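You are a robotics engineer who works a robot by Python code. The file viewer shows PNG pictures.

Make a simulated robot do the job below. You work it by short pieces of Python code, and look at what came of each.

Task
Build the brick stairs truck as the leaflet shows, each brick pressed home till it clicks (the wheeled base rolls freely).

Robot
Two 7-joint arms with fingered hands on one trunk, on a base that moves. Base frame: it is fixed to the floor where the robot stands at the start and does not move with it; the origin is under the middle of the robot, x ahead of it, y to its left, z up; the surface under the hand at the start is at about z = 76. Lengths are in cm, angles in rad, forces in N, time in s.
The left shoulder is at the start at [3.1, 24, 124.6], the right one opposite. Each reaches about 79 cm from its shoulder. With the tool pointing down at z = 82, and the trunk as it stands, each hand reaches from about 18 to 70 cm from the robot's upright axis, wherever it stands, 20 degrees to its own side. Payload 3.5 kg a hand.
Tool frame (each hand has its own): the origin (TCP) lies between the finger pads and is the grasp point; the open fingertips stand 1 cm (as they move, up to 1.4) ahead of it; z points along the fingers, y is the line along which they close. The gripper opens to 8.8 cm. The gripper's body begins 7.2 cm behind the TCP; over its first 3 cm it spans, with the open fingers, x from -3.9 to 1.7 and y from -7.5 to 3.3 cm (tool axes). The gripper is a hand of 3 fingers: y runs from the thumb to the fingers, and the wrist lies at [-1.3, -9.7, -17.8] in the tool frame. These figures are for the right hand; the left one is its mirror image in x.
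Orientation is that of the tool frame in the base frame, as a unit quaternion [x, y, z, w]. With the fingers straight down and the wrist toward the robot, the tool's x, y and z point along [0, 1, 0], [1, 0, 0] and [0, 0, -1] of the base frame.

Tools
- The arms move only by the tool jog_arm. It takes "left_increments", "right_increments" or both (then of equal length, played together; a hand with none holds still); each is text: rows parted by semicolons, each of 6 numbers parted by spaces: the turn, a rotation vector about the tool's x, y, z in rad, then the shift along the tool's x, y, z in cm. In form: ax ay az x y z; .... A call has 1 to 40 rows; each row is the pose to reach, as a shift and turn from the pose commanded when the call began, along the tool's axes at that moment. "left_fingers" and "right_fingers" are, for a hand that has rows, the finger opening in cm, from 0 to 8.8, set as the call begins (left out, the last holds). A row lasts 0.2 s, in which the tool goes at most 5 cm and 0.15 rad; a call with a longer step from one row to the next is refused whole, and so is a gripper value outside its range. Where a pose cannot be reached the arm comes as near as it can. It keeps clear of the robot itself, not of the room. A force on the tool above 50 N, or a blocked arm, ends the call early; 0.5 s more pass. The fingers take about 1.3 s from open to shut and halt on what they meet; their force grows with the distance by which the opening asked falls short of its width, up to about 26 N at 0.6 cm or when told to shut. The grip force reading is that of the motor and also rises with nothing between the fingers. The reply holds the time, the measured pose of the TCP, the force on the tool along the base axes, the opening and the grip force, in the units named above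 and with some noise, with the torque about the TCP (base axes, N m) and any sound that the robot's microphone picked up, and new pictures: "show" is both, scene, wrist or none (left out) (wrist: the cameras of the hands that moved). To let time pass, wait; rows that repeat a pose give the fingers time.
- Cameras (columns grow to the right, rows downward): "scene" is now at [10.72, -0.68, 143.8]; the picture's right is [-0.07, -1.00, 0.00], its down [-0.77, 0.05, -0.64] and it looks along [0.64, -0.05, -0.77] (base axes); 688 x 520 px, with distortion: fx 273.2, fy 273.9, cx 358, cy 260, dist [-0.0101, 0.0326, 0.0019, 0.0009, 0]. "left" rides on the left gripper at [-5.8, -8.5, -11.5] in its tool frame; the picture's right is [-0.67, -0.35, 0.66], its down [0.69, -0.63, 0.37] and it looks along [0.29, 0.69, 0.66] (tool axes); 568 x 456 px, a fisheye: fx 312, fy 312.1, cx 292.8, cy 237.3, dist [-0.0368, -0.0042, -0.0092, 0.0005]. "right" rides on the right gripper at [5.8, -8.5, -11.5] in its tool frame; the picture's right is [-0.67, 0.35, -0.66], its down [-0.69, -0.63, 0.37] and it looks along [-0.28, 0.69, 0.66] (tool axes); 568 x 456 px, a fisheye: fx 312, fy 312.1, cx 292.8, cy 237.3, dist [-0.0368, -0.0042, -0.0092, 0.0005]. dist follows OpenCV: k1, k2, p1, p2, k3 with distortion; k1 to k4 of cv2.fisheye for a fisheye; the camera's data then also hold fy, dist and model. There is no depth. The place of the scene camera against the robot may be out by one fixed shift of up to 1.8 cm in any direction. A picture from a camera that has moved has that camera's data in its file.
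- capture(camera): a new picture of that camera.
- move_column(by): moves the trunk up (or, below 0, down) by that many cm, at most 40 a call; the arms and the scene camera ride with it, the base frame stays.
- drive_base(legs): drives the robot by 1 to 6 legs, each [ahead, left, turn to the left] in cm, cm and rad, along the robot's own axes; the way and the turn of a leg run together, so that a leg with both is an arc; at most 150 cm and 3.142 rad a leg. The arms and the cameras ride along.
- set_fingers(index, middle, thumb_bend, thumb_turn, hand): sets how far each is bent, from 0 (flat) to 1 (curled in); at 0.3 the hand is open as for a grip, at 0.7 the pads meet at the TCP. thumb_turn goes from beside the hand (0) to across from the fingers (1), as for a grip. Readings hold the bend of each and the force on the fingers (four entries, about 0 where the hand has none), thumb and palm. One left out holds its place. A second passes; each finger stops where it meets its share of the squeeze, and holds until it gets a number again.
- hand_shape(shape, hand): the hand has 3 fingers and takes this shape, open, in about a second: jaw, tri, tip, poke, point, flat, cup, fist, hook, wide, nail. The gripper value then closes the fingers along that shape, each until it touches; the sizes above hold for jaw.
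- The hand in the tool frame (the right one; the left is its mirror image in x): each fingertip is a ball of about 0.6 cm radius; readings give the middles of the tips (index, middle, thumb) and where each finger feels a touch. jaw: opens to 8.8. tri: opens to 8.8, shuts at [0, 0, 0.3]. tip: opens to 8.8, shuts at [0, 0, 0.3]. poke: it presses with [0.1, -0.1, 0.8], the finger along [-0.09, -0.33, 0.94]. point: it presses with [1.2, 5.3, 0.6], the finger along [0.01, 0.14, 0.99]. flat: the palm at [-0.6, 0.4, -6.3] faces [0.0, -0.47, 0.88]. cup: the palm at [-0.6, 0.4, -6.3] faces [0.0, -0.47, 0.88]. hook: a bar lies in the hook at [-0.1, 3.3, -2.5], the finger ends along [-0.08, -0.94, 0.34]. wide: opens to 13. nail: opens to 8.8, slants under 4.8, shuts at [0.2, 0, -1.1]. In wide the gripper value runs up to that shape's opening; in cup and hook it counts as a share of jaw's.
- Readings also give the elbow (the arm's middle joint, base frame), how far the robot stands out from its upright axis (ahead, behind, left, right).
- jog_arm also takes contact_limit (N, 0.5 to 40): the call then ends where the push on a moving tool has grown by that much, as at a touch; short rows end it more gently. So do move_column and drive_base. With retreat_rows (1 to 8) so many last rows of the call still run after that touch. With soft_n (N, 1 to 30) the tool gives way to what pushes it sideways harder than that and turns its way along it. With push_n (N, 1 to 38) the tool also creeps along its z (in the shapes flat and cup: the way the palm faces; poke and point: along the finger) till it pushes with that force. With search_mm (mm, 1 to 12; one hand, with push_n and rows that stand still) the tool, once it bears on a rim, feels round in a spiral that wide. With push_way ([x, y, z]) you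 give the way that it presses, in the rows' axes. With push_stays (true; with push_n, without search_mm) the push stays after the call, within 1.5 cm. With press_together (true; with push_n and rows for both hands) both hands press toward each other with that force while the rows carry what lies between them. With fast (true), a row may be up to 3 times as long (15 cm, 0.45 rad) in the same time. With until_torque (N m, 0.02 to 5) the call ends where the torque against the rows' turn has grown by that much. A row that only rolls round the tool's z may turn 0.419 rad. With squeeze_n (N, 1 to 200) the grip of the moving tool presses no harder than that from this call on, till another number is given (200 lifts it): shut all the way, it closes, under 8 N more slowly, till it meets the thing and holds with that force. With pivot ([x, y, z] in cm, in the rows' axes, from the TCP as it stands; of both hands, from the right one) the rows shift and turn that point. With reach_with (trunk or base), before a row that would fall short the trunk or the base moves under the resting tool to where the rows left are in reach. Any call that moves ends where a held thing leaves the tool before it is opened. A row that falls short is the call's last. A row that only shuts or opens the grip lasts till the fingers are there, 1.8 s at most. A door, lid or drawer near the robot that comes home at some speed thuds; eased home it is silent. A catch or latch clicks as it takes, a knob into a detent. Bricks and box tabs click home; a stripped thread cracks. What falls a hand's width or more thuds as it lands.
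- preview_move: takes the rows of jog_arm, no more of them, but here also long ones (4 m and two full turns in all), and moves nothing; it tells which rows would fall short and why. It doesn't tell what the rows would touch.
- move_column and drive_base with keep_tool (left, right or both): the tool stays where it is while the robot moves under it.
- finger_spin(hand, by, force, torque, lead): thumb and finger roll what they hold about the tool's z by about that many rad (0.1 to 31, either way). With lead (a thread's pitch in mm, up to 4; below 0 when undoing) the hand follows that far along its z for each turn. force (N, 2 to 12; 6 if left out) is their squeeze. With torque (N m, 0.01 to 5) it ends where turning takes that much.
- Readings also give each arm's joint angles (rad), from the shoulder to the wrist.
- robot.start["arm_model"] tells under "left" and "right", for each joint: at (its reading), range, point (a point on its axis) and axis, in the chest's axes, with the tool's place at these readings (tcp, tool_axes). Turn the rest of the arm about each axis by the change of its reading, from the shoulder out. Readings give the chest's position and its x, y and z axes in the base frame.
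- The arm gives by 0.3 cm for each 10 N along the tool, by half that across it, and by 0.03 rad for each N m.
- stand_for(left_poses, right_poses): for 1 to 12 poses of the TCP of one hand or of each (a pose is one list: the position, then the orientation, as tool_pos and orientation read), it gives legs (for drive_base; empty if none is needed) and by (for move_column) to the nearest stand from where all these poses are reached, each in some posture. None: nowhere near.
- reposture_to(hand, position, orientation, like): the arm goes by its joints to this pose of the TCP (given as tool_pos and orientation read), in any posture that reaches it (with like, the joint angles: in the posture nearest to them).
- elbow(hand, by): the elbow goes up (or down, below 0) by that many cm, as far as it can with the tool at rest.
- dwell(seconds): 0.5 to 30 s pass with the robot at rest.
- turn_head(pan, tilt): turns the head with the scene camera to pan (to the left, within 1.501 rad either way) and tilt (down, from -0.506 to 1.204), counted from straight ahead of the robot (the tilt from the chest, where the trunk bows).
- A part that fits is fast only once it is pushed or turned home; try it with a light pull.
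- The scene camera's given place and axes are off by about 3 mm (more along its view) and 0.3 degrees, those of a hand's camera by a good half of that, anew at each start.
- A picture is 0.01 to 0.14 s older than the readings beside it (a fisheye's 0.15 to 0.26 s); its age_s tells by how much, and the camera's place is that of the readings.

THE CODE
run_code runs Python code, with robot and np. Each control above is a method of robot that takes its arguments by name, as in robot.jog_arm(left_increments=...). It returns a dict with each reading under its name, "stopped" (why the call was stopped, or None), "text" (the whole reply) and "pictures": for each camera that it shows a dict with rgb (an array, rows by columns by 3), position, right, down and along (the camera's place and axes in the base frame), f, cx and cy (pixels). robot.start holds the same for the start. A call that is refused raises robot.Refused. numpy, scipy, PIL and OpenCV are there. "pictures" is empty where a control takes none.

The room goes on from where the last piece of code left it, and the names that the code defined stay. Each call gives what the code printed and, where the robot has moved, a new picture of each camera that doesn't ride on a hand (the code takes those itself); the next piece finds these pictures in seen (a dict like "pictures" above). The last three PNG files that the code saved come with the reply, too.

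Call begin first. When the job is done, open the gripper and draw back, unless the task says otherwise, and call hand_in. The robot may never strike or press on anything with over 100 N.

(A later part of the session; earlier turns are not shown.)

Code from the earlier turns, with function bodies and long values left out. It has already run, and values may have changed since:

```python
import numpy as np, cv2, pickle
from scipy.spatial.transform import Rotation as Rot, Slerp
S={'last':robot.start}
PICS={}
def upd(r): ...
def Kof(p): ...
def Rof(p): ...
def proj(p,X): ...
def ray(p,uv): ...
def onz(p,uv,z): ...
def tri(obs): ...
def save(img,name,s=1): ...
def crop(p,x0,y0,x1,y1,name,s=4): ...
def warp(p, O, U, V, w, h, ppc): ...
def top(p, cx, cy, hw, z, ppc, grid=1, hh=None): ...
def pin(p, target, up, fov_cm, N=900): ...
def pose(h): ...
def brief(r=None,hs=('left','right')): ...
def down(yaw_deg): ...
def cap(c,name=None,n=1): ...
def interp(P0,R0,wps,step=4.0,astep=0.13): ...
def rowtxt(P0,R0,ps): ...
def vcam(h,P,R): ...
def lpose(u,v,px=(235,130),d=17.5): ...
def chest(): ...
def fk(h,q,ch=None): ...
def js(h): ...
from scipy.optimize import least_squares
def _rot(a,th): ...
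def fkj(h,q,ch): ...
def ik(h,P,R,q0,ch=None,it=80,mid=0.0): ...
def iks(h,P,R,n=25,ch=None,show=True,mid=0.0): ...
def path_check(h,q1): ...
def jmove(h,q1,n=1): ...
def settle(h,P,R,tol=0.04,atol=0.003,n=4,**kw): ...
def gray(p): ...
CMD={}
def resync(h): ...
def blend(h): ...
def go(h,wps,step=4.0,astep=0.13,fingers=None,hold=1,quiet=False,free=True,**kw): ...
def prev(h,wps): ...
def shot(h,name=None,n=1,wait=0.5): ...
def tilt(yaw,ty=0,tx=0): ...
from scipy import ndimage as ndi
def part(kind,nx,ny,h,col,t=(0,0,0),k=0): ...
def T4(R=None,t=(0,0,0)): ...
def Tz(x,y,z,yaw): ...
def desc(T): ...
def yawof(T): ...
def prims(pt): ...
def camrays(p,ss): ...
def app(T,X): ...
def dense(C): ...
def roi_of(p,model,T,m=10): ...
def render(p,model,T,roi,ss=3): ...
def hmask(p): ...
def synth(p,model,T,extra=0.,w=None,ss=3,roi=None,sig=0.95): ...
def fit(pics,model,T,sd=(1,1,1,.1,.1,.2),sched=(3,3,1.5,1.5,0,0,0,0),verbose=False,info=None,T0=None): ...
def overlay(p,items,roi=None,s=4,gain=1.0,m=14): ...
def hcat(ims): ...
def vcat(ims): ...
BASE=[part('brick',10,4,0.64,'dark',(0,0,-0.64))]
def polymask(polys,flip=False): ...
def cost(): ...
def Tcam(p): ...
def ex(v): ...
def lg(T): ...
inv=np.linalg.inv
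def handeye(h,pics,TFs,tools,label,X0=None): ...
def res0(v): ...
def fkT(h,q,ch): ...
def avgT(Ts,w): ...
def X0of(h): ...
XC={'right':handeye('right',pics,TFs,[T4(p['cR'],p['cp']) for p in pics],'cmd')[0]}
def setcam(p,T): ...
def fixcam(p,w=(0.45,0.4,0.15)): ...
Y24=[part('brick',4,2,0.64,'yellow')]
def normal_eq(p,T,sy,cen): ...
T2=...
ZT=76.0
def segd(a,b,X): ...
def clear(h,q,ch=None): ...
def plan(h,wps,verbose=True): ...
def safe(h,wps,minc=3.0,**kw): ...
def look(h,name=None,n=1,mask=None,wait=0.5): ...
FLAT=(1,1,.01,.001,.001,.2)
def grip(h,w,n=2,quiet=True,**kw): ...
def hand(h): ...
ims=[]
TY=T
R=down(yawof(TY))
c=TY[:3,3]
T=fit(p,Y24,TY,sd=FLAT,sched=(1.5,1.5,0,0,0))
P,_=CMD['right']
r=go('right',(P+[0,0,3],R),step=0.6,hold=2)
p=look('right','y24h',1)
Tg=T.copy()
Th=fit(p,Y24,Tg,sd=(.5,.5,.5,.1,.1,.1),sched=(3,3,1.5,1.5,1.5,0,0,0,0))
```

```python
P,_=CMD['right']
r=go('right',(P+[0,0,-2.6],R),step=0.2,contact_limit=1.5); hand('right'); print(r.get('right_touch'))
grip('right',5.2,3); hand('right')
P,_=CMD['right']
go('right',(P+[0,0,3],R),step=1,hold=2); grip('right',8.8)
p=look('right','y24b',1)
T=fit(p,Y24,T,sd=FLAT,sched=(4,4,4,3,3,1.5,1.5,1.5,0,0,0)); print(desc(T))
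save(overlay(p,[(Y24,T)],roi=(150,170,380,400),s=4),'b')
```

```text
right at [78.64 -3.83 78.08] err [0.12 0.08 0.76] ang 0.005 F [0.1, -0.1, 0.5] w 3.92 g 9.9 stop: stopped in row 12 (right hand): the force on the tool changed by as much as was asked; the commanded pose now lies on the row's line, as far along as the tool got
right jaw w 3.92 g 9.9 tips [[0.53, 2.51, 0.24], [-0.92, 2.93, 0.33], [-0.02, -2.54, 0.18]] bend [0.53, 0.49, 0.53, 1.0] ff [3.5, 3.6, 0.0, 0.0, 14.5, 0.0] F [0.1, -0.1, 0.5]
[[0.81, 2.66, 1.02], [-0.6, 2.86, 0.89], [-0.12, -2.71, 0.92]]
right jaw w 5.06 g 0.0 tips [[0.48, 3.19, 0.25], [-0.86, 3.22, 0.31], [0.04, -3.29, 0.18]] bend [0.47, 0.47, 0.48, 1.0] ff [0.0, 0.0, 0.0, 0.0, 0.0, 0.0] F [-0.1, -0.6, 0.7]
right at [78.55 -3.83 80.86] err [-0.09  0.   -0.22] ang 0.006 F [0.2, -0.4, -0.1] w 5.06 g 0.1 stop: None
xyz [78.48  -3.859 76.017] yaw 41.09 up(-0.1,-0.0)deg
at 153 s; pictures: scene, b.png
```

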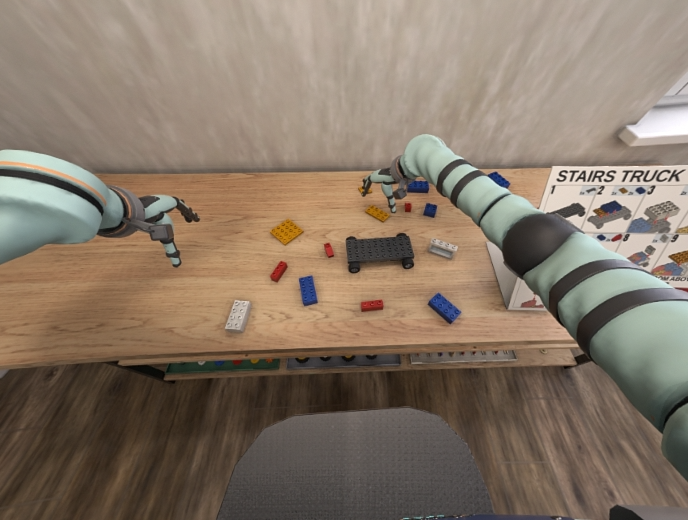

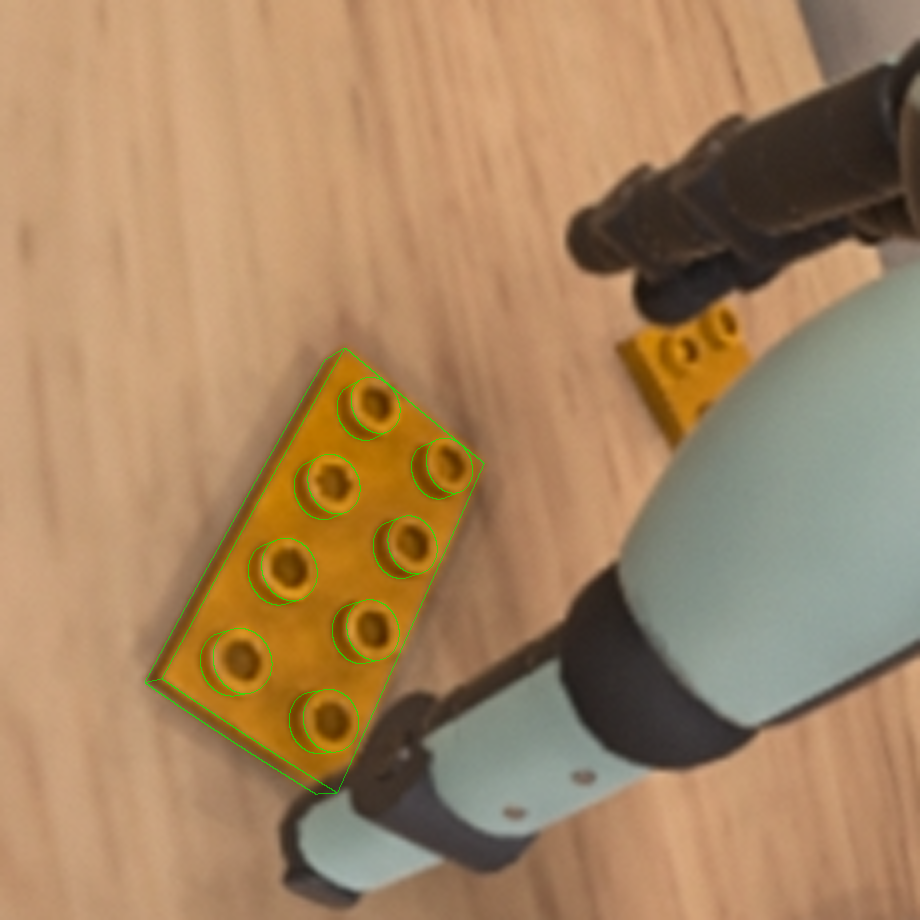

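```python
R=down(yawof(T)); c=T[:3,3].copy()
go('right',([c[0],c[1],77.6],R),step=1.5,fingers=7.4,hold=2)
r=go('right',([c[0],c[1],76.8],R),step=0.2,contact_limit=3); hand('right'); print(r.get('right_touch'))
r=grip('right',7.0,4,push_n=7); hand('right'); print(r.get('right_touch'),pose('right')[0])
r=grip('right',0,3,squeeze_n=4,push_n=7); hand('right'); print(r['stopped'],r.get('right_touch'),pose('right')[0]); print(r['text'][-400:])
p=look('right')
T1=fit(p,Y24,T,sd=FLAT,sched=(1.5,1.5,0,0,0)); print(desc(T1))
save(overlay(p,[(Y24,T1)],roi=(170,170,380,400),s=3),'a')
```

```text
right at [78.41 -3.87 77.53] err [-0.07 -0.01 -0.07] ang 0.004 F [0.6, 0.0, -0.8] w 7.25 g 0.1 stop: None
right at [78.46 -3.83 76.92] err [-0.02  0.03  0.12] ang 0.006 F [-1.0, -0.8, 1.2] w 7.19 g 0.2 stop: stopped in row 5 (right hand): the force on the tool changed by as much as was asked; the commanded pose now lies on the row's line, as far along as the tool got
right jaw w 7.19 g 0.2 tips [[0.45, 4.27, 0.31], [-0.86, 4.27, 0.33], [0.02, -4.35, 0.19]] bend [0.36, 0.37, 0.38, 0.98] ff [0.0, 1.7, 0.0, 0.0, 0.0, 0.1] F [-1.0, -0.8, 1.2]
[None, [-0.78, 4.4, 1.02], None]
right jaw w 7.09 g 0.0 tips [[0.56, 4.15, 0.18], [-0.92, 4.24, 0.33], [0.04, -4.2, 0.19]] bend [0.38, 0.38, 0.38, 0.98] ff [0.0, 7.4, 0.1, 0.0, 0.5, 0.0] F [0.7, 0.2, 7.9]
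[None, [-0.78, 4.31, 1.01], [0.14, -4.41, 0.87]] [78.63 -3.8  76.81]
right jaw w 6.0 g 4.2 tips [[0.47, 3.57, 0.3], [-0.92, 3.67, 0.27], [-0.06, -3.81, 0.29]] bend [0.42, 0.43, 0.43, 0.99] ff [0.5, 5.0, 0.1, 0.1, 4.5, 0.1] F [0.4, 0.3, 7.9]
None [[0.58, 3.3, 0.53], [-0.77, 3.48, 0.81], [0.21, -3.99, 0.72]] [78.59 -3.79 76.81]
0.953, -0.651]
right_elbow: [44.18, -11.67, 104.45]
right joints allow a turn about the tool's z of: [0.0, 0.0]
trunk travel left (down, up): [-22.4, 23.0]
robot x, y, heading: [12.18, 14.31, -0.119]
stands out: [73.4, 26.3, 58.4, 30.1]
chest position: [13.69, 13.97, 114.66]
chest axes: [[0.9824, -0.1203, -0.143], [0.1214, 0.9926, -0.0014], [0.1421, -0.016, 0.9897]]
head pan, tilt: [-0.068, 0.829]
xyz [78.433 -3.782 76.011] yaw 41.33 up(-0.1,-0.0)deg
at 159 s; pictures: scene, a.png
```

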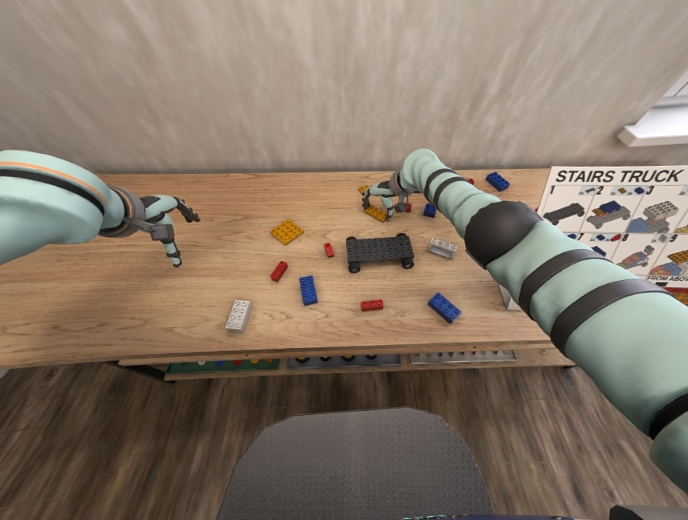

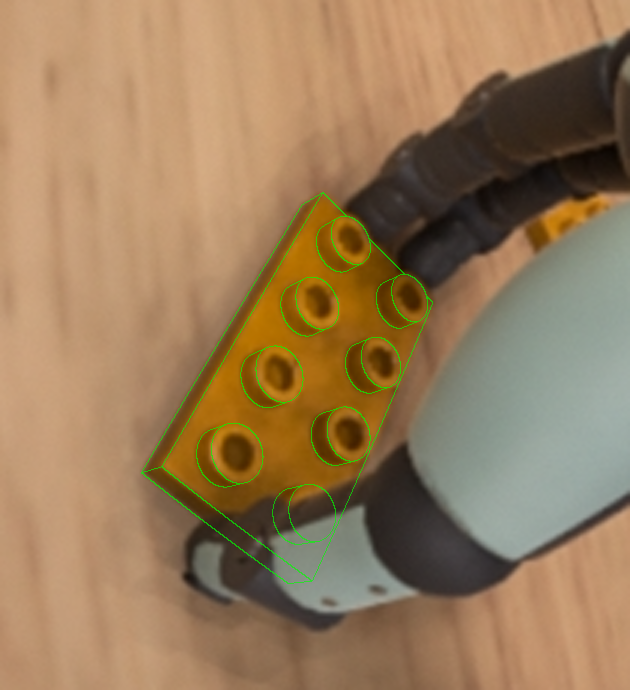

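```python
resync('right'); P,_=CMD['right']
r=grip('right',0,3,push_n=2); hand('right'); print(r.get('right_touch'),pose('right')[0])
resync('right'); P,_=CMD['right']
r=go('right',(P+[0,0,1.5],R),step=0.25,hold=3); hand('right'); print(r.get('right_touch'))
p=look('right','y24h',1)
Tg=T1.copy(); Tg[2,3]+=1.4
Th=fit(p,Y24,Tg,sd=(.5,.5,.5,.1,.1,.1),sched=(3,3,1.5,1.5,1.5,0,0,0,0)); print(desc(Th))
save(overlay(p,[(Y24,Th)],roi=(170,170,380,400),s=3),'b')
```

```text
right jaw w 6.02 g 4.0 tips [[0.47, 3.57, 0.3], [-0.81, 3.66, 0.29], [0.03, -3.61, 0.29]] bend [0.43, 0.42, 0.43, 0.99] ff [2.2, 2.6, 0.0, 0.1, 3.6, 0.1] F [0.4, -0.3, 1.5]
[[0.56, 3.18, 0.35], [-0.76, 3.39, 0.68], [0.04, -3.2, 0.47]] [78.53 -3.83 76.99]
right at [78.44 -3.87 78.34] err [-0.09 -0.04 -0.15] ang 0.003 F [0.1, 0.6, 0.2] w 3.11 g 0.0 stop: stopped in row 8 (right hand): the held thing left the tool; the commanded pose is now the measured one
right jaw w 3.11 g 0.0 tips [[0.52, 2.27, 0.42], [-0.96, 2.3, 0.22], [0.03, -2.27, 0.24]] bend [0.55, 0.54, 0.58, 1.0] ff [0.1, 0.0, 0.0, 0.1, 0.0, 0.1] F [0.1, 0.6, 0.2]
None
xyz [78.761 -3.823 76.732] yaw 31.83 up(9.3,-13.8)deg
at 163 s; pictures: scene, b.png
```

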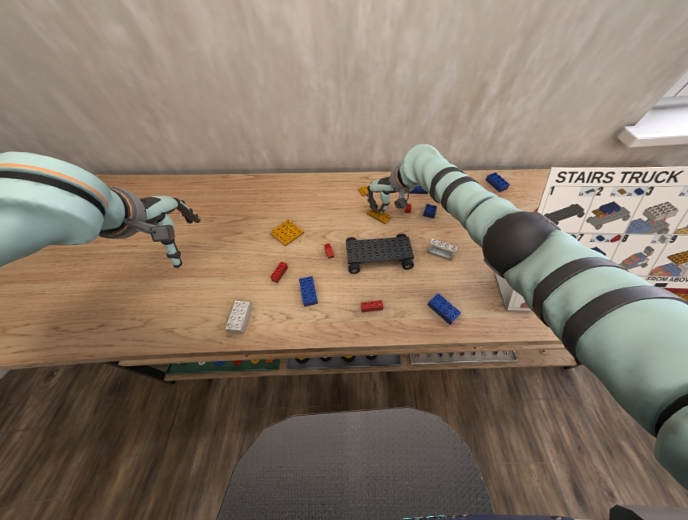

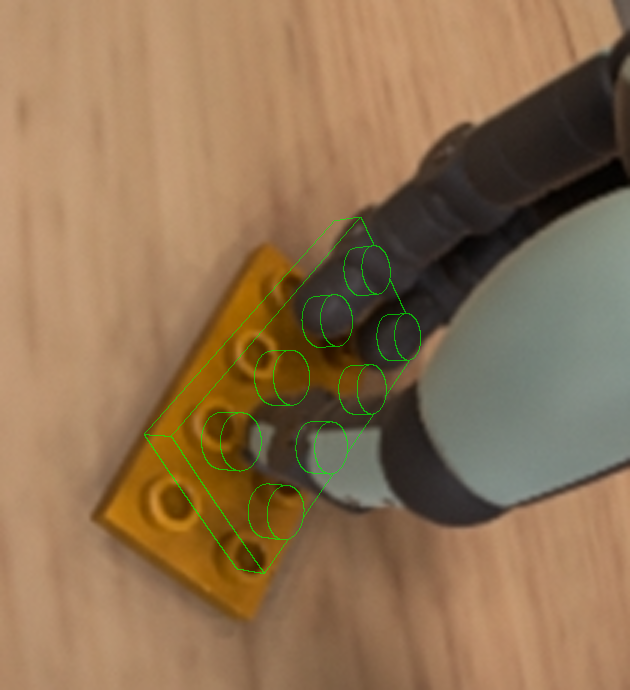

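```python
P,_=CMD['right']
safe('right',(P+[0,0,3.5],R),step=1.5)
R=down(-49)
print(prev('right',[([64.5,5.4,84],down(-95)),([64.5,5.4,78.8],down(-95))])); plan('right',[([64.5,5.4,84],down(-95)),([64.5,5.4,78.8],down(-95))])
safe('right',([78.5,-3.85,81],R)); js('right')
upd(robot.hand_shape(shape='nail',hand='right')); grip('right',4.4,3); hand('right')
p=look('right','y24c',1)
T=fit(p,Y24,T1,sd=FLAT,sched=(4,4,3,3,1.5,1.5,1.5,0,0,0)); print(desc(T))
save(overlay(p,[(Y24,T)],roi=(130,170,380,400),s=3),'b')
```

```text
right at [78.51 -3.85 81.68] err [ 0.07  0.02 -0.16] ang 0.000 F [0.2, 0.3, -0.9] w 0.01 g 4.2 stop: None
  clearance now [ 7.4 18.3 14.4]
right hand would fall short: row 2 (row 2: the arm would meet the robot's body; short by 4.6 cm and 0.035 rad; another posture of the arm reaches the last pose; with reach_with the robot looks for a place from which the rows are in reach)
right fingertips at the last pose, as now bent (base frame): [[65.0, 5.1, 78.4], [63.6, 5.1, 78.5], [64.4, 5.8, 78.6]]
  plan clear(leaf,table,wall) [ 6.7 13.7 14.4] end q [ 1.1  -0.34 -0.06  0.69  0.34 -2.47  2.98] e 0.01 marg 0.00
right at [78.48 -3.85 81.03] err [-0.02  0.    0.03] ang 0.003 F [-0.4, -0.3, -0.1] w 0.01 g 4.1 stop: None
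right q [1.332, 0.086, -0.754, 0.489, 0.679, -1.545, 1.88] elbow [44.38, -7.29, 104.68]
right nail w 4.38 g 0.0 tips [[0.09, 2.77, -1.11], [-0.71, -0.34, -3.99], [-0.06, -2.95, -1.15]] bend [0.57, 0.93, 0.38, 1.0] ff [0.0, 0.0, 0.1, 0.0, 0.1, 0.1] F [-0.2, -0.3, -0.6]
xyz [78.391 -3.773 76.009] yaw 41.65 up(-0.1,-0.0)deg
at 172 s; pictures: scene, b.png
```

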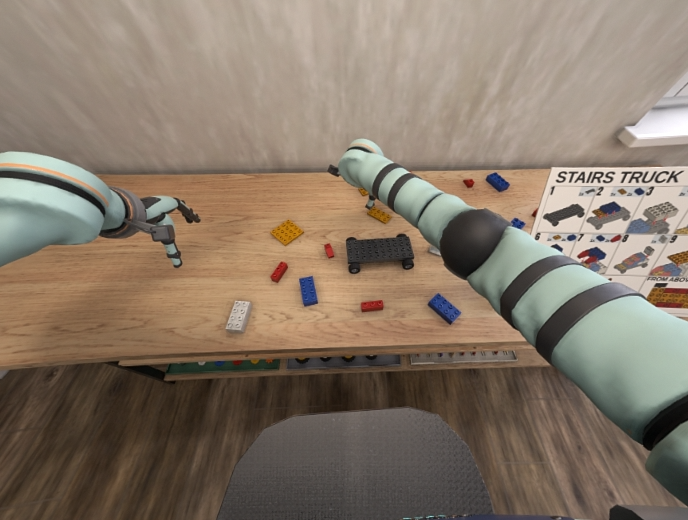

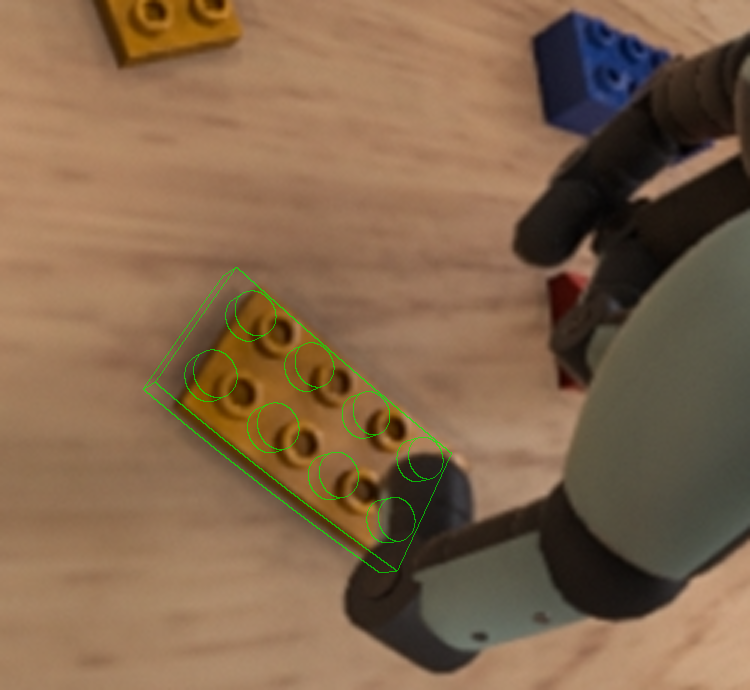

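```python
lib8 = r'''
def classes(p):
    im=cv2.GaussianBlur(p['rgb'],(0,0),0.7).astype(np.float32); r,g,b=im[...,0]+1,im[...,1]+1,im[...,2]+1
    mx=im.max(2)+1; mn=im.min(2)+1; sat=1-mn/mx
    C={}
    C['blue']=(b>r*1.25)&(b>g*1.2)
    C['red']=(r>g*1.9)&(r>45)&(g<b*1.6)
    C['yellow']=(b<r*0.42)&(g>b*1.55)&(g>r*0.5)&(r>45)
    C['orange']=(r>g*1.7)&(g>b*1.4)&(r>60)
    C['teal']=(g>r*1.02)&(g>b*0.94)&(mx>50)
    C['white']=(sat<0.24)&(mx>105)&(r>=g)
    C['dark']=(mx<85)&(sat<0.5)&~C['blue']
    return C
def handmask(p,dark=True,grow=2):
    C=classes(p); m=C['teal']|(C['dark'] if dark else False)
    m=ndi.binary_opening(m,iterations=2); m=ndi.binary_dilation(m,iterations=grow)
    return ~m
def hull(p,pt,T):
    X=np.vstack([dense(pr[3]) for pr in prims(pt)[:1]])
    if pt['kind']=='slope':
        Rk=Rot.from_euler('z',90*pt['k'],degrees=True); X=Rk.apply([[x,y,z] for y in(-.77,.77) for x,z in((-1.57,0),(-1.57,.64),(0,1.92),(1.57,1.92),(1.57,0))])+pt['t']
    return X
def coarse(p,model,T,rad=1.5,dyaw=12,zr=0):
    pt=model[0]; C=classes(p); fg=C[pt['col']]; neutral=~handmask(p,grow=1)
    sc=np.where(fg,1.,np.where(neutral,0,-0.6)).astype(np.float32)
    X=hull(p,pt,T); cs=np.cumsum(np.pad(sc,((0,0),(1,0))),1)
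    def f(v):
        M=T.copy(); M[:3,:3]=Rot.from_euler('z',v[2],degrees=True).as_matrix()@T[:3,:3]; M[:2,3]+=v[:2]
        uv=proj(p,app(M,X)); x0,y0=np.maximum(0,uv.min(0).astype(int)-1); x1,y1=np.minimum([sc.shape[1],sc.shape[0]],uv.max(0).astype(int)+2)
        if x1<=x0 or y1<=y0: return -1e9,M
        m=np.zeros((y1-y0,x1-x0),np.uint8); cv2.fillConvexPoly(m,cv2.convexHull(((uv-[x0,y0])*16).astype(np.int32)),1,8,4)
        return (sc[y0:y1,x0:x1]*m).sum(),M
    v=np.zeros(3)
    for r_,a_,n in ((rad,dyaw,7),(rad/3,dyaw/2,5),(rad/7,dyaw/4,5),(rad/20,dyaw/10,5)):
        cand=[v+[x,y,a] for x in np.linspace(-r_,r_,n) for y in np.linspace(-r_,r_,n) for a in (np.linspace(-a_,a_,n) if dyaw else [0])]
        v=cand[int(np.argmax([f(c)[0] for c in cand]))]
    return f(v)[1]
def locate(p,model,T,rad=1.5,dyaw=12):
    T=T.copy(); T=Tz(T[0,3],T[1,3],ZT,yawof(T)); p=dict(p); p['mask']=handmask(p)
    T=coarse(p,model,T,rad,dyaw)
    return fit(p,model,T,sd=(.3,.3,.01,.001,.001,.1 if dyaw else .001),sched=(1.5,1.5,1.5,0,0,0,0))
def drive(legs,**kw):
    r=upd(robot.drive_base(legs=legs,**kw)); resync('left'); resync('right'); print('drive',r['stopped'],r['robot x, y, heading'],r['stands out']); return r
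def column(by,**kw):
    r=upd(robot.move_column(by=by,**kw)); resync('left'); resync('right'); print('column',r['stopped'],r['chest position'],r['trunk travel left (down, up)']); return r
'''
open('lib8.py','w').write(lib8); exec(lib8)
T=locate(p,Y24,T); print(desc(T))
P,_=CMD['right']; safe('right',(P+[-6,0,5],R))
drive([[6,0,0]],contact_limit=8)
safe('right',([T[0,3],T[1,3],80],down(yawof(T)-90))); js('right')
p=look('right','y24c',1); T=locate(p,Y24,T); print(desc(T))
save(overlay(p,[(Y24,T)],roi=(130,170,380,400),s=3),'b')
```

```text
xyz [77.948 -4.254 76.002] yaw 41.91 up(-0.0,0.0)deg
right at [72.49 -3.87 86.12] err [-0.   -0.02  0.11] ang 0.003 F [-0.4, -0.7, 0.2] w 4.38 g 0.0 stop: None
drive None [18.39, 13.32, -0.123] [67.1, 25.5, 58.3, 31.1]
right at [77.88 -4.23 79.98] err [-0.07  0.02 -0.02] ang 0.006 F [-0.8, 0.2, 0.4] w 4.38 g 0.0 stop: None
right q [1.028, 0.223, -0.702, 1.131, 0.731, -1.965, 2.108] elbow [46.47, -14.15, 97.51]
xyz [77.917 -4.362 76.003] yaw 41.79 up(0.0,0.0)deg
at 177 s; pictures: scene, b.png
```

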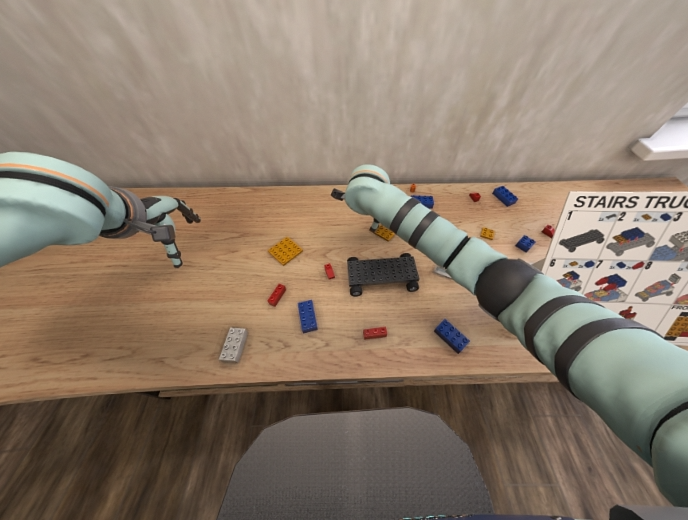

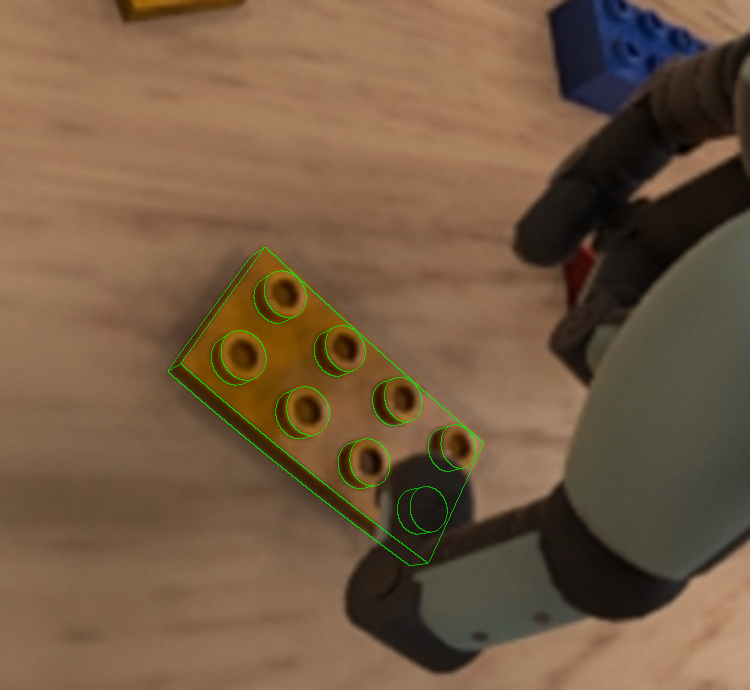

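```python
def touch(h): print('   touch',S['last'].get(h+'_touch'),'pos',pose(h)[0])
R=down(yawof(T)-90); c=T[:3,3]-R.apply([0.08,-0.05,0])
go('right',([c[0],c[1],76.2],R),step=1.5,hold=2)
r=go('right',([c[0],c[1],75.0],R),step=0.2,contact_limit=2.5); hand('right'); touch('right')
r=grip('right',0,3,squeeze_n=5,push_n=3); hand('right'); touch('right')
resync('right'); P,_=CMD['right']
r=go('right',(P+[0,0,2.4],R),step=0.8,hold=3); hand('right'); touch('right')
p=look('right','y24h',1); p['mask']=handmask(p)
Tg=T.copy(); Tg[2,3]+=2.3
Th=fit(p,Y24,Tg,sd=(.5,.5,.5,.1,.1,.1),sched=(3,3,3,1.5,1.5,1.5,0,0,0,0)); print(desc(Th))
save(overlay(p,[(Y24,Th)],roi=(190,170,400,400),s=3),'b')
```

```text
right at [77.77 -4.45 76.32] err [-0.12  0.    0.12] ang 0.005 F [0.6, -0.4, 0.0] w 4.38 g 0.0 stop: None
right at [78.06 -4.32 75.66] err [0.17 0.13 0.66] ang 0.006 F [0.4, 0.0, -0.7] w 4.41 g 0.1 stop: stopped in row 7 (right hand): the force on the tool changed by as much as was asked; the commanded pose now lies on the row's line, as far along as the tool got
right nail w 4.41 g 0.1 tips [[0.09, 2.77, -1.11], [-0.71, -0.34, -3.99], [0.02, -2.81, -1.19]] bend [0.57, 0.93, 0.38, 1.0] ff [0.1, 0.1, 0.0, 0.0, 0.0, 0.1] F [0.4, 0.0, -0.7]
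   touch None pos [78.06 -4.32 75.66]
right nail w 2.63 g 5.2 tips [[0.17, 1.92, -0.99], [-0.73, -0.18, -4.82], [0.21, -2.09, -1.08]] bend [0.7, 0.99, 0.5, 1.0] ff [9.0, 0.0, 0.1, 0.0, 6.9, 0.0] F [-1.3, -0.2, 4.9]
   touch [[0.22, 1.48, -0.8], None, [0.07, -1.66, -0.98]] pos [77.94 -4.49 75.55]
right at [78.01 -4.37 77.93] err [ 0.07  0.12 -0.02] ang 0.003 F [1.1, -1.0, 0.5] w 2.56 g 5.3 stop: None
right nail w 2.56 g 5.3 tips [[0.21, 1.78, -1.03], [-0.73, -0.18, -4.82], [0.21, -2.09, -1.08]] bend [0.7, 1.0, 0.5, 1.0] ff [5.2, 0.1, 0.1, 0.1, 5.4, 0.0] F [1.1, -1.0, 0.5]
   touch [[0.01, 1.49, -0.78], None, [-0.06, -1.67, -0.48]] pos [78.01 -4.37 77.93]
xyz [78.314 -4.775 76.925] yaw 46.82 up(-7.6,-8.5)deg
at 184 s; pictures: scene, b.png
```

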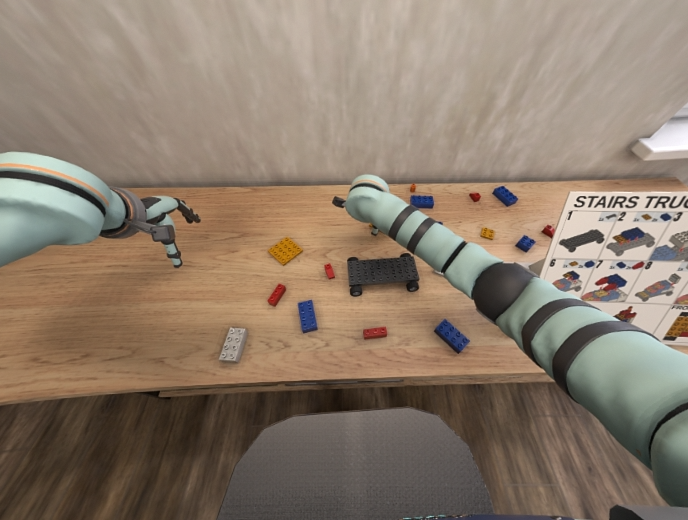

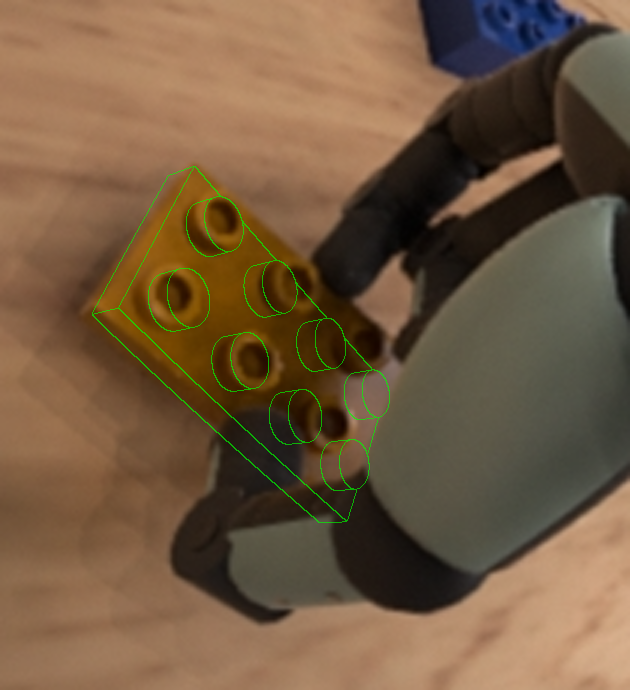

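```python
P,_=CMD['right']
safe('right',(P+[0,0,7],R),step=1.0); hand('right'); touch('right')
W=[([72,22,90],down(-60))]
plan('left',W); safe('left',W); js('left')
pl=look('left','l2'); p=look('right','y24h2',2)
def zoom(p,roi,s=4,gain=1.0,grid=10):
    x0,y0,x1,y1=roi
    im=cv2.resize(np.ascontiguousarray(p['rgb'][y0:y1,x0:x1]),None,fx=s,fy=s,interpolation=cv2.INTER_CUBIC)
    im=(255*(im/255.)**(1/gain)).astype(np.uint8)
    if grid:
        for x in range(-(-x0//grid)*grid,x1,grid):
            i=int((x-x0+.5)*s); cv2.line(im,(i,0),(i,6),(0,0,0),1)
            if x%(2*grid)==0: cv2.putText(im,str(x),(i-12,18),0,0.4,(0,0,0),1,cv2.LINE_AA)
        for y in range(-(-y0//grid)*grid,y1,grid):
            j=int((y-y0+.5)*s); cv2.line(im,(0,j),(6,j),(0,0,0),1)
            if y%(2*grid)==0: cv2.putText(im,str(y),(8,j+4),0,0.4,(0,0,0),1,cv2.LINE_AA)
    return im
save(zoom(p,(200,200,360,370),5,1.5),'a'); save(pl,'b',2)
```

```text
right at [78.04 -4.33 84.98] err [0.07 0.1  0.04] ang 0.004 F [0.8, -0.7, -0.8] w 2.55 g 5.5 stop: None
right nail w 2.55 g 5.5 tips [[0.21, 1.78, -1.03], [-0.73, -0.18, -4.82], [0.21, -2.09, -1.08]] bend [0.7, 1.0, 0.5, 1.0] ff [5.1, 0.0, 0.0, 0.0, 5.1, 0.1] F [0.8, -0.7, -0.8]
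   touch [[0.15, 1.52, -0.76], None, [-0.06, -1.67, -0.51]] pos [78.04 -4.33 84.98]
  plan clear(leaf,table,wall) [47.3 20.6 24.8] end q [ 0.9   0.91 -0.67  1.79  1.61 -1.33  0.3 ] e 0.00 marg 0.35
left at [71.75 21.94 89.99] err [-0.25 -0.06 -0.01] ang 0.008 F [-0.7, 0.2, 0.8] w 8.77 g 0.1 stop: None
left q [0.901, 0.922, -0.675, 1.815, 1.593, -1.33, 0.319] elbow [49.95, 52.79, 103.39]
at 190 s; pictures: scene, a.png, b.png
```

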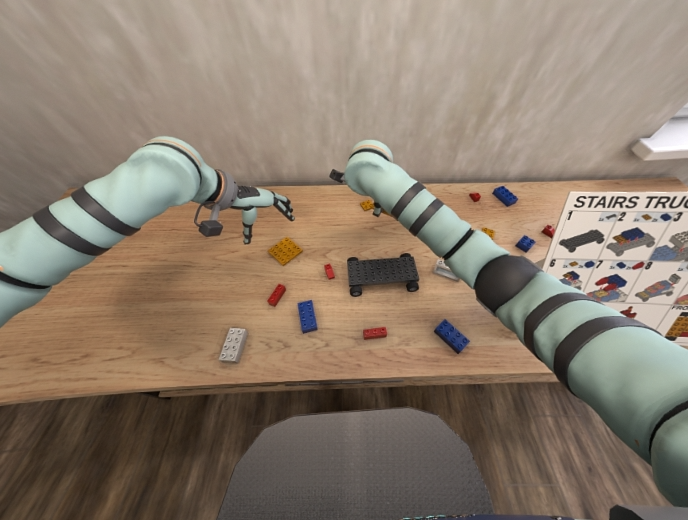

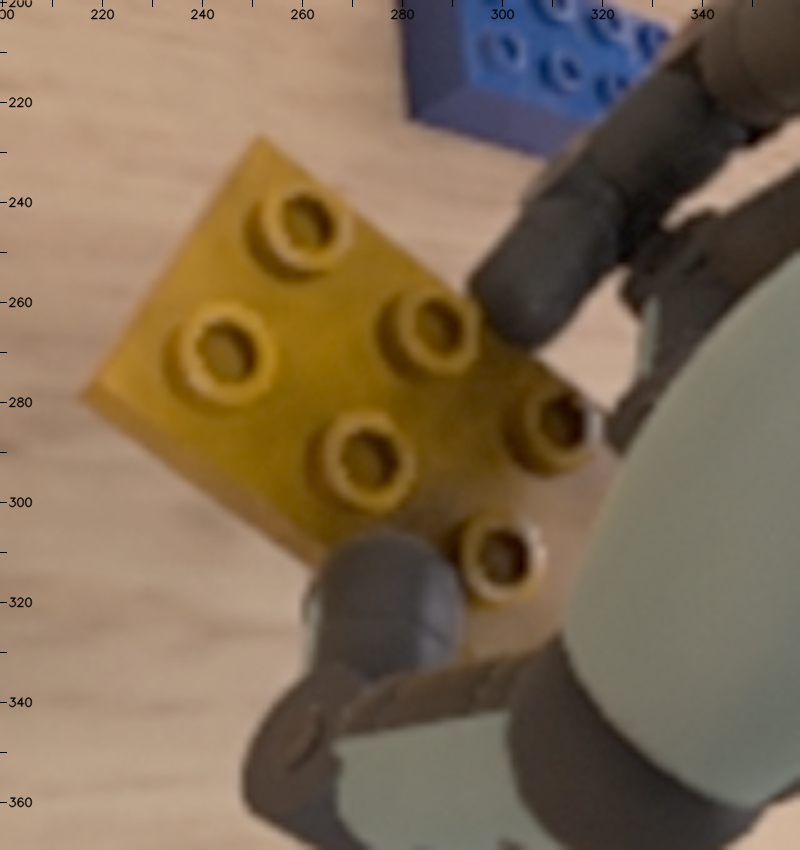

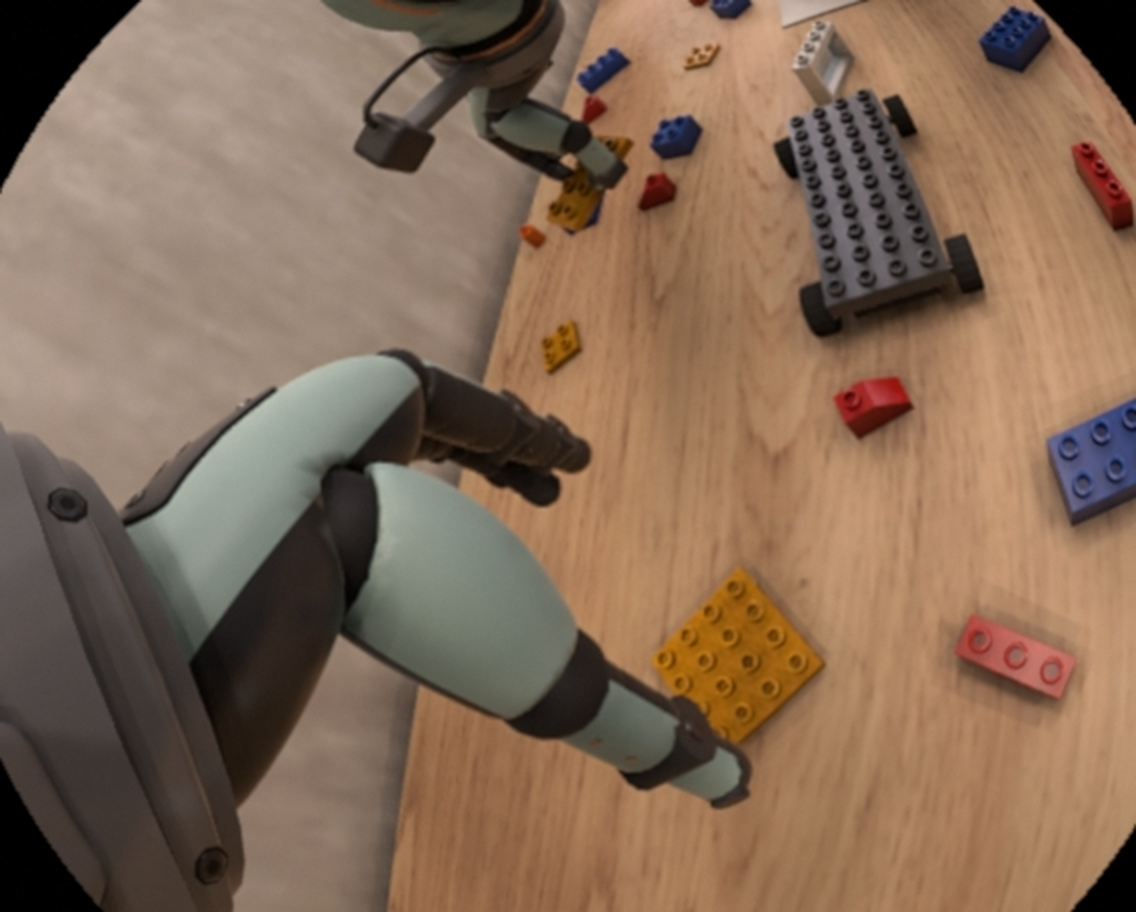

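```python
def pnp(p,X,uv,T0):
    X=np.array(X,float); uv=np.array(uv,float)
    f=lambda v:(proj(p,app(T0@ex(v),X))-uv).ravel()
    s=least_squares(f,np.zeros(6)); print('pnp rms',np.sqrt(np.mean(s.fun**2)).round(2)); return T0@ex(s.x)
def toolT(p): return Tcam(p)@inv(XC[p['cam']])
Tg=T.copy(); Tg[2,3]+=9
X=[[2.4,-.8,1.06],[2.4,.8,1.06],[.8,-.8,1.06],[.8,.8,1.06],[-.8,-.8,1.06],[-.8,.8,1.06],[3.17,-1.57,.64],[3.17,1.57,.64]]
uv=[(260.5,244.5),(244.8,270),(287,265),(273.5,291.5),(311.5,284),(300,310.5),(251.5,226.5),(216,277)]
Th=pnp(p,X,uv,Tg); print(desc(Th))
p['mask']=handmask(p)
Th=fit(p,Y24,Th,sd=(.5,.5,.5,.1,.1,.1),sched=(1.5,1.5,0,0,0,0)); print(desc(Th)); print((inv(toolT(p))@Th).round(3))
save(hcat([overlay(p,[(Y24,Th)],roi=(190,190,370,380),s=4,gain=1.4),overlay(pl,[(Y24,Th)],roi=(240,30,350,140),s=7,gain=1.4)]),'b')
```

```text
pnp rms 0.65
xyz [77.883 -4.229 85.2  ] yaw 43.68 up(1.5,9.4)deg
xyz [77.929 -4.367 85.028] yaw 43.87 up(0.8,7.9)deg
[[ 0.994 -0.046  0.102 -0.07 ]
 [-0.036 -0.995 -0.096  0.004]
 [ 0.106  0.091 -0.99  -0.095]
 [ 0.     0.     0.     1.   ]]
at 190 s; pictures: b.png
```

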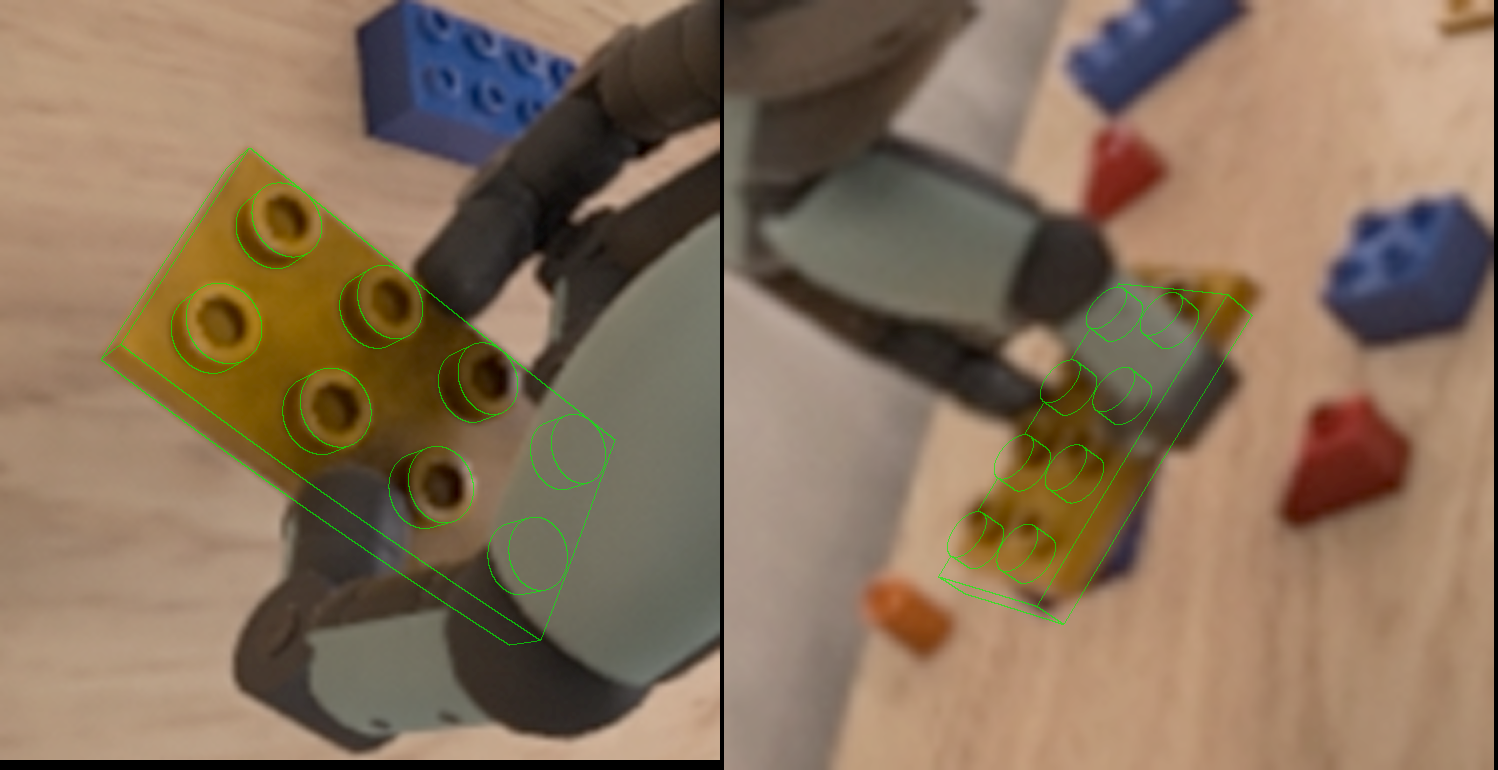

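```python
lib9 = r'''
P_=1.6
def slot(i0,ni,j0,nj,z): return np.array([(i0+ni/2-5)*P_,(j0+nj/2-2)*P_,z])
PLAN={
'y24':part('brick',4,2,0.64,'yellow',slot(0,2,0,4,0),1),
'b1':part('brick',4,2,1.92,'blue',slot(2,2,0,4,0),1),
'b2':part('brick',4,2,1.92,'blue',slot(4,2,0,4,0),1),
'w1':part('brick',4,2,1.92,'white',slot(6,2,0,4,0),1),
'w2':part('brick',4,2,1.92,'white',slot(8,2,0,4,0),1),
'b3':part('brick',4,2,1.92,'blue',slot(4,2,0,4,1.92),1),
'p1':part('brick',2,2,0.64,'yellow',slot(2,2,1,2,1.92),1),
's1':part('slope',2,1,1.92,'red',slot(2,2,0,1,1.92),0),
's2':part('slope',2,1,1.92,'red',slot(2,2,3,1,1.92),0),
'p2':part('brick',2,2,0.64,'yellow',slot(4,2,1,2,3.84),1),
'q1':part('brick',2,2,1.92,'blue',slot(6,2,0,2,1.92),1),
'q2':part('brick',2,2,1.92,'blue',slot(6,2,2,2,1.92),1),
'b4':part('brick',4,2,1.92,'blue',slot(6,2,0,4,3.84),1),
's3':part('slope',2,1,1.92,'red',slot(4,2,0,1,3.84),0),
's4':part('slope',2,1,1.92,'red',slot(4,2,3,1,3.84),0),
'win':part('brick',4,1,3.84,'white',slot(9,1,0,4,1.92),1),
'y44':part('brick',4,4,0.64,'yellow',slot(6,4,0,4,5.76),1),
'r1':part('brick',3,1,1.92,'red',slot(7,3,0,1,6.4),0),
'r2':part('brick',3,1,1.92,'red',slot(7,3,3,1,6.4),0),
'or':part('round',1,1,1.92,'orange',slot(9,1,3,1,8.32),0)}
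def solo(k): q=dict(PLAN[k]); q['t']=np.zeros(3); q['k']=0; return [q]
def slotT(k,turn=0): return Tz(*PLAN[k]['t'],90*PLAN[k]['k']+turn)
def truck(): return BASE+[PLAN[k] for k in DONE]
def PR(T): return T[:3,3].copy(),Rot.from_matrix(T[:3,:3])
def up(T,dz): M=T.copy(); M[2,3]+=dz; return M
def silh(p,model,T,grow=3):
    H,W=p['rgb'].shape[:2]; m=np.zeros((H,W),bool); roi=roi_of(p,model,T,4)
    if roi[2]>roi[0] and roi[3]>roi[1]: m[roi[1]:roi[3],roi[0]:roi[2]]=render(p,model,T,roi,1)[0]>=0
    return ndi.binary_dilation(m,iterations=grow) if grow else m
'''
open('lib9.py','w').write(lib9); exec(lib9)
DONE=[]; TT=Tz(64.44,-0.95,79.2,-95.2)
HH=inv(toolT(p))@Th
goal=TT@slotT('y24',180); P,R=PR(up(goal,4)@inv(HH)); print(P,R.as_matrix())
W=[([70,0,87],down(15)),(P,R)]
plan('right',W); print(prev('right',W))
```

```text
[64.94   5.421 83.113] [[-0.985  0.126 -0.114]
 [ 0.136  0.987 -0.082]
 [ 0.102 -0.096 -0.99 ]]
  plan clear(leaf,table,wall) [ 4.3 14.1 14.4] end q [ 1.02  0.51 -0.83  1.48  1.83 -1.56 -0.15] e 0.00 marg 0.68
every row is in reach
right fingertips at the last pose, as now bent (base frame): [[65.0, 7.3, 83.8], [66.1, 5.5, 87.7], [64.6, 3.4, 84.3]]
at 190 s; pictures: scene
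```

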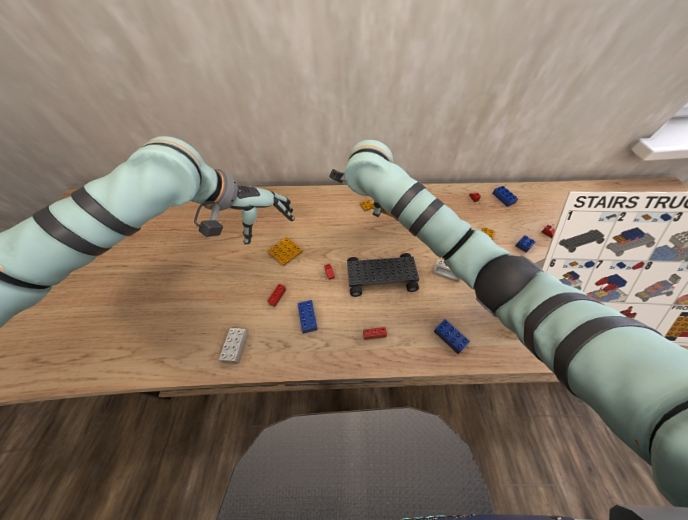

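```python
safe('left',([70,25,90],down(-60)))
safe('right',W[0],step=2,astep=0.1); js('right')
safe('right',W[1],step=2,astep=0.1); js('right'); hand('right'); touch('right')
def measure(h,key,H,Tt,n=1,show=True,sdH=(.3,.3,.3,.1,.1,.1),sdT=(.5,.5,.1,.004,.004,.03),sched=(3,3,1.5,1.5,1.5,0,0,0,0),p=None,tm=None):
    p=p or look(h,None,n); hm=handmask(p); C=classes(p)
    Ttool=toolT(p); out=[]
    Th=None
    if key:
        q=dict(p); q['mask']=hm; Th=fit(q,solo(key),Ttool@H,sd=sdH,sched=sched); out.append((solo(key),Th))
    q=dict(p); m=~ndi.binary_dilation(C['teal'],iterations=4)&STATIC[h]&fingermask(p)
    if key: m&=~silh(p,solo(key),Th)
    q['mask']=m
    T2=fit(q,tm or truck(),Tt,sd=sdT,sched=sched); out.append((tm or truck(),T2))
    if show: save(overlay(p,out,s=3,gain=1.4),'m')
    return p,(inv(Ttool)@Th if key else None),T2
STAT=[[(380,173),(405,176),(450,192),(515,238),(568,210),(568,456),(455,456),(455,385),(415,318),(345,358),(320,320),(325,270),(372,225),(372,183)]]
STATIC={'right':polymask(STAT),'left':polymask(STAT,True)}
def fingermask(p):
    h=p['cam']; Tt=toolT(p); sg=1 if h=='right' else -1; m=np.ones(p['rgb'].shape[:2],np.uint8)
    kn=[np.array([.6*sg,5.0,-6.5]),np.array([-1.2*sg,5.0,-6.5]),np.array([0,-3.6,-5.0])]
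    for t,k in zip(p['tips'],kn):
        pts=[t+(k-t)*s for s in np.linspace(0,1,14)]
        if t[2]<-0.6 and t[2]>-2: pts+=[t+np.array([0,np.sign(t[1]),-.5])*s for s in np.linspace(0,1.7,6)]+[t+np.array([0,np.sign(t[1])*1.7,-.85-s]) for s in np.linspace(0,3,6)]
        for X in pts:
            Xw=app(Tt,X); uv=proj(p,Xw)[0]; rr=312*0.85/np.linalg.norm(Xw-p['position'])
            cv2.circle(m,(int(uv[0]),int(uv[1])),int(rr),0,-1)
    return m>0
p,H2,T2=measure('right','y24',HH,TT); print(desc(T2)); print(H2.round(3))
```

```text
left at [70.14 25.11 90.01] err [0.14 0.11 0.01] ang 0.007 F [-0.8, -0.4, 0.4] w 8.77 g 0.0 stop: None
right at [69.94 -0.17 87.  ] err [-0.06 -0.17  0.  ] ang 0.006 F [-0.4, -0.5, 0.6] w 2.5 g 4.5 stop: None
  clearance now [ 5.4 14.8 22.3]
right q [0.887, 0.567, -0.716, 1.82, 1.063, -1.662, 1.155] elbow [42.69, -24.7, 97.3]
right at [66.3   3.75 84.32] err [ 1.36 -1.67  1.21] ang 0.365 F [-1.3, -0.4, 1.3] w 1.37 g 4.7 stop: stopped in row 10 (right hand): the held thing left the tool; the commanded pose is now the measured one
  clearance now [ 4.4 16.1 26.6]
Traceback (most recent call last):
  File "code43", line 4, in <module>
    safe('right',W[1],step=2,astep=0.1); js('right'); hand('right'); touch('right')
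    ~~~~^^^^^^^^^^^^^^^^^^^^^^^^^^^^^^^
RuntimeError: move ended off by 2.5: stopped in row 10 (right hand): the held thing left the tool; the commanded pose is now the measured one
at 196 s; pictures: scene
```

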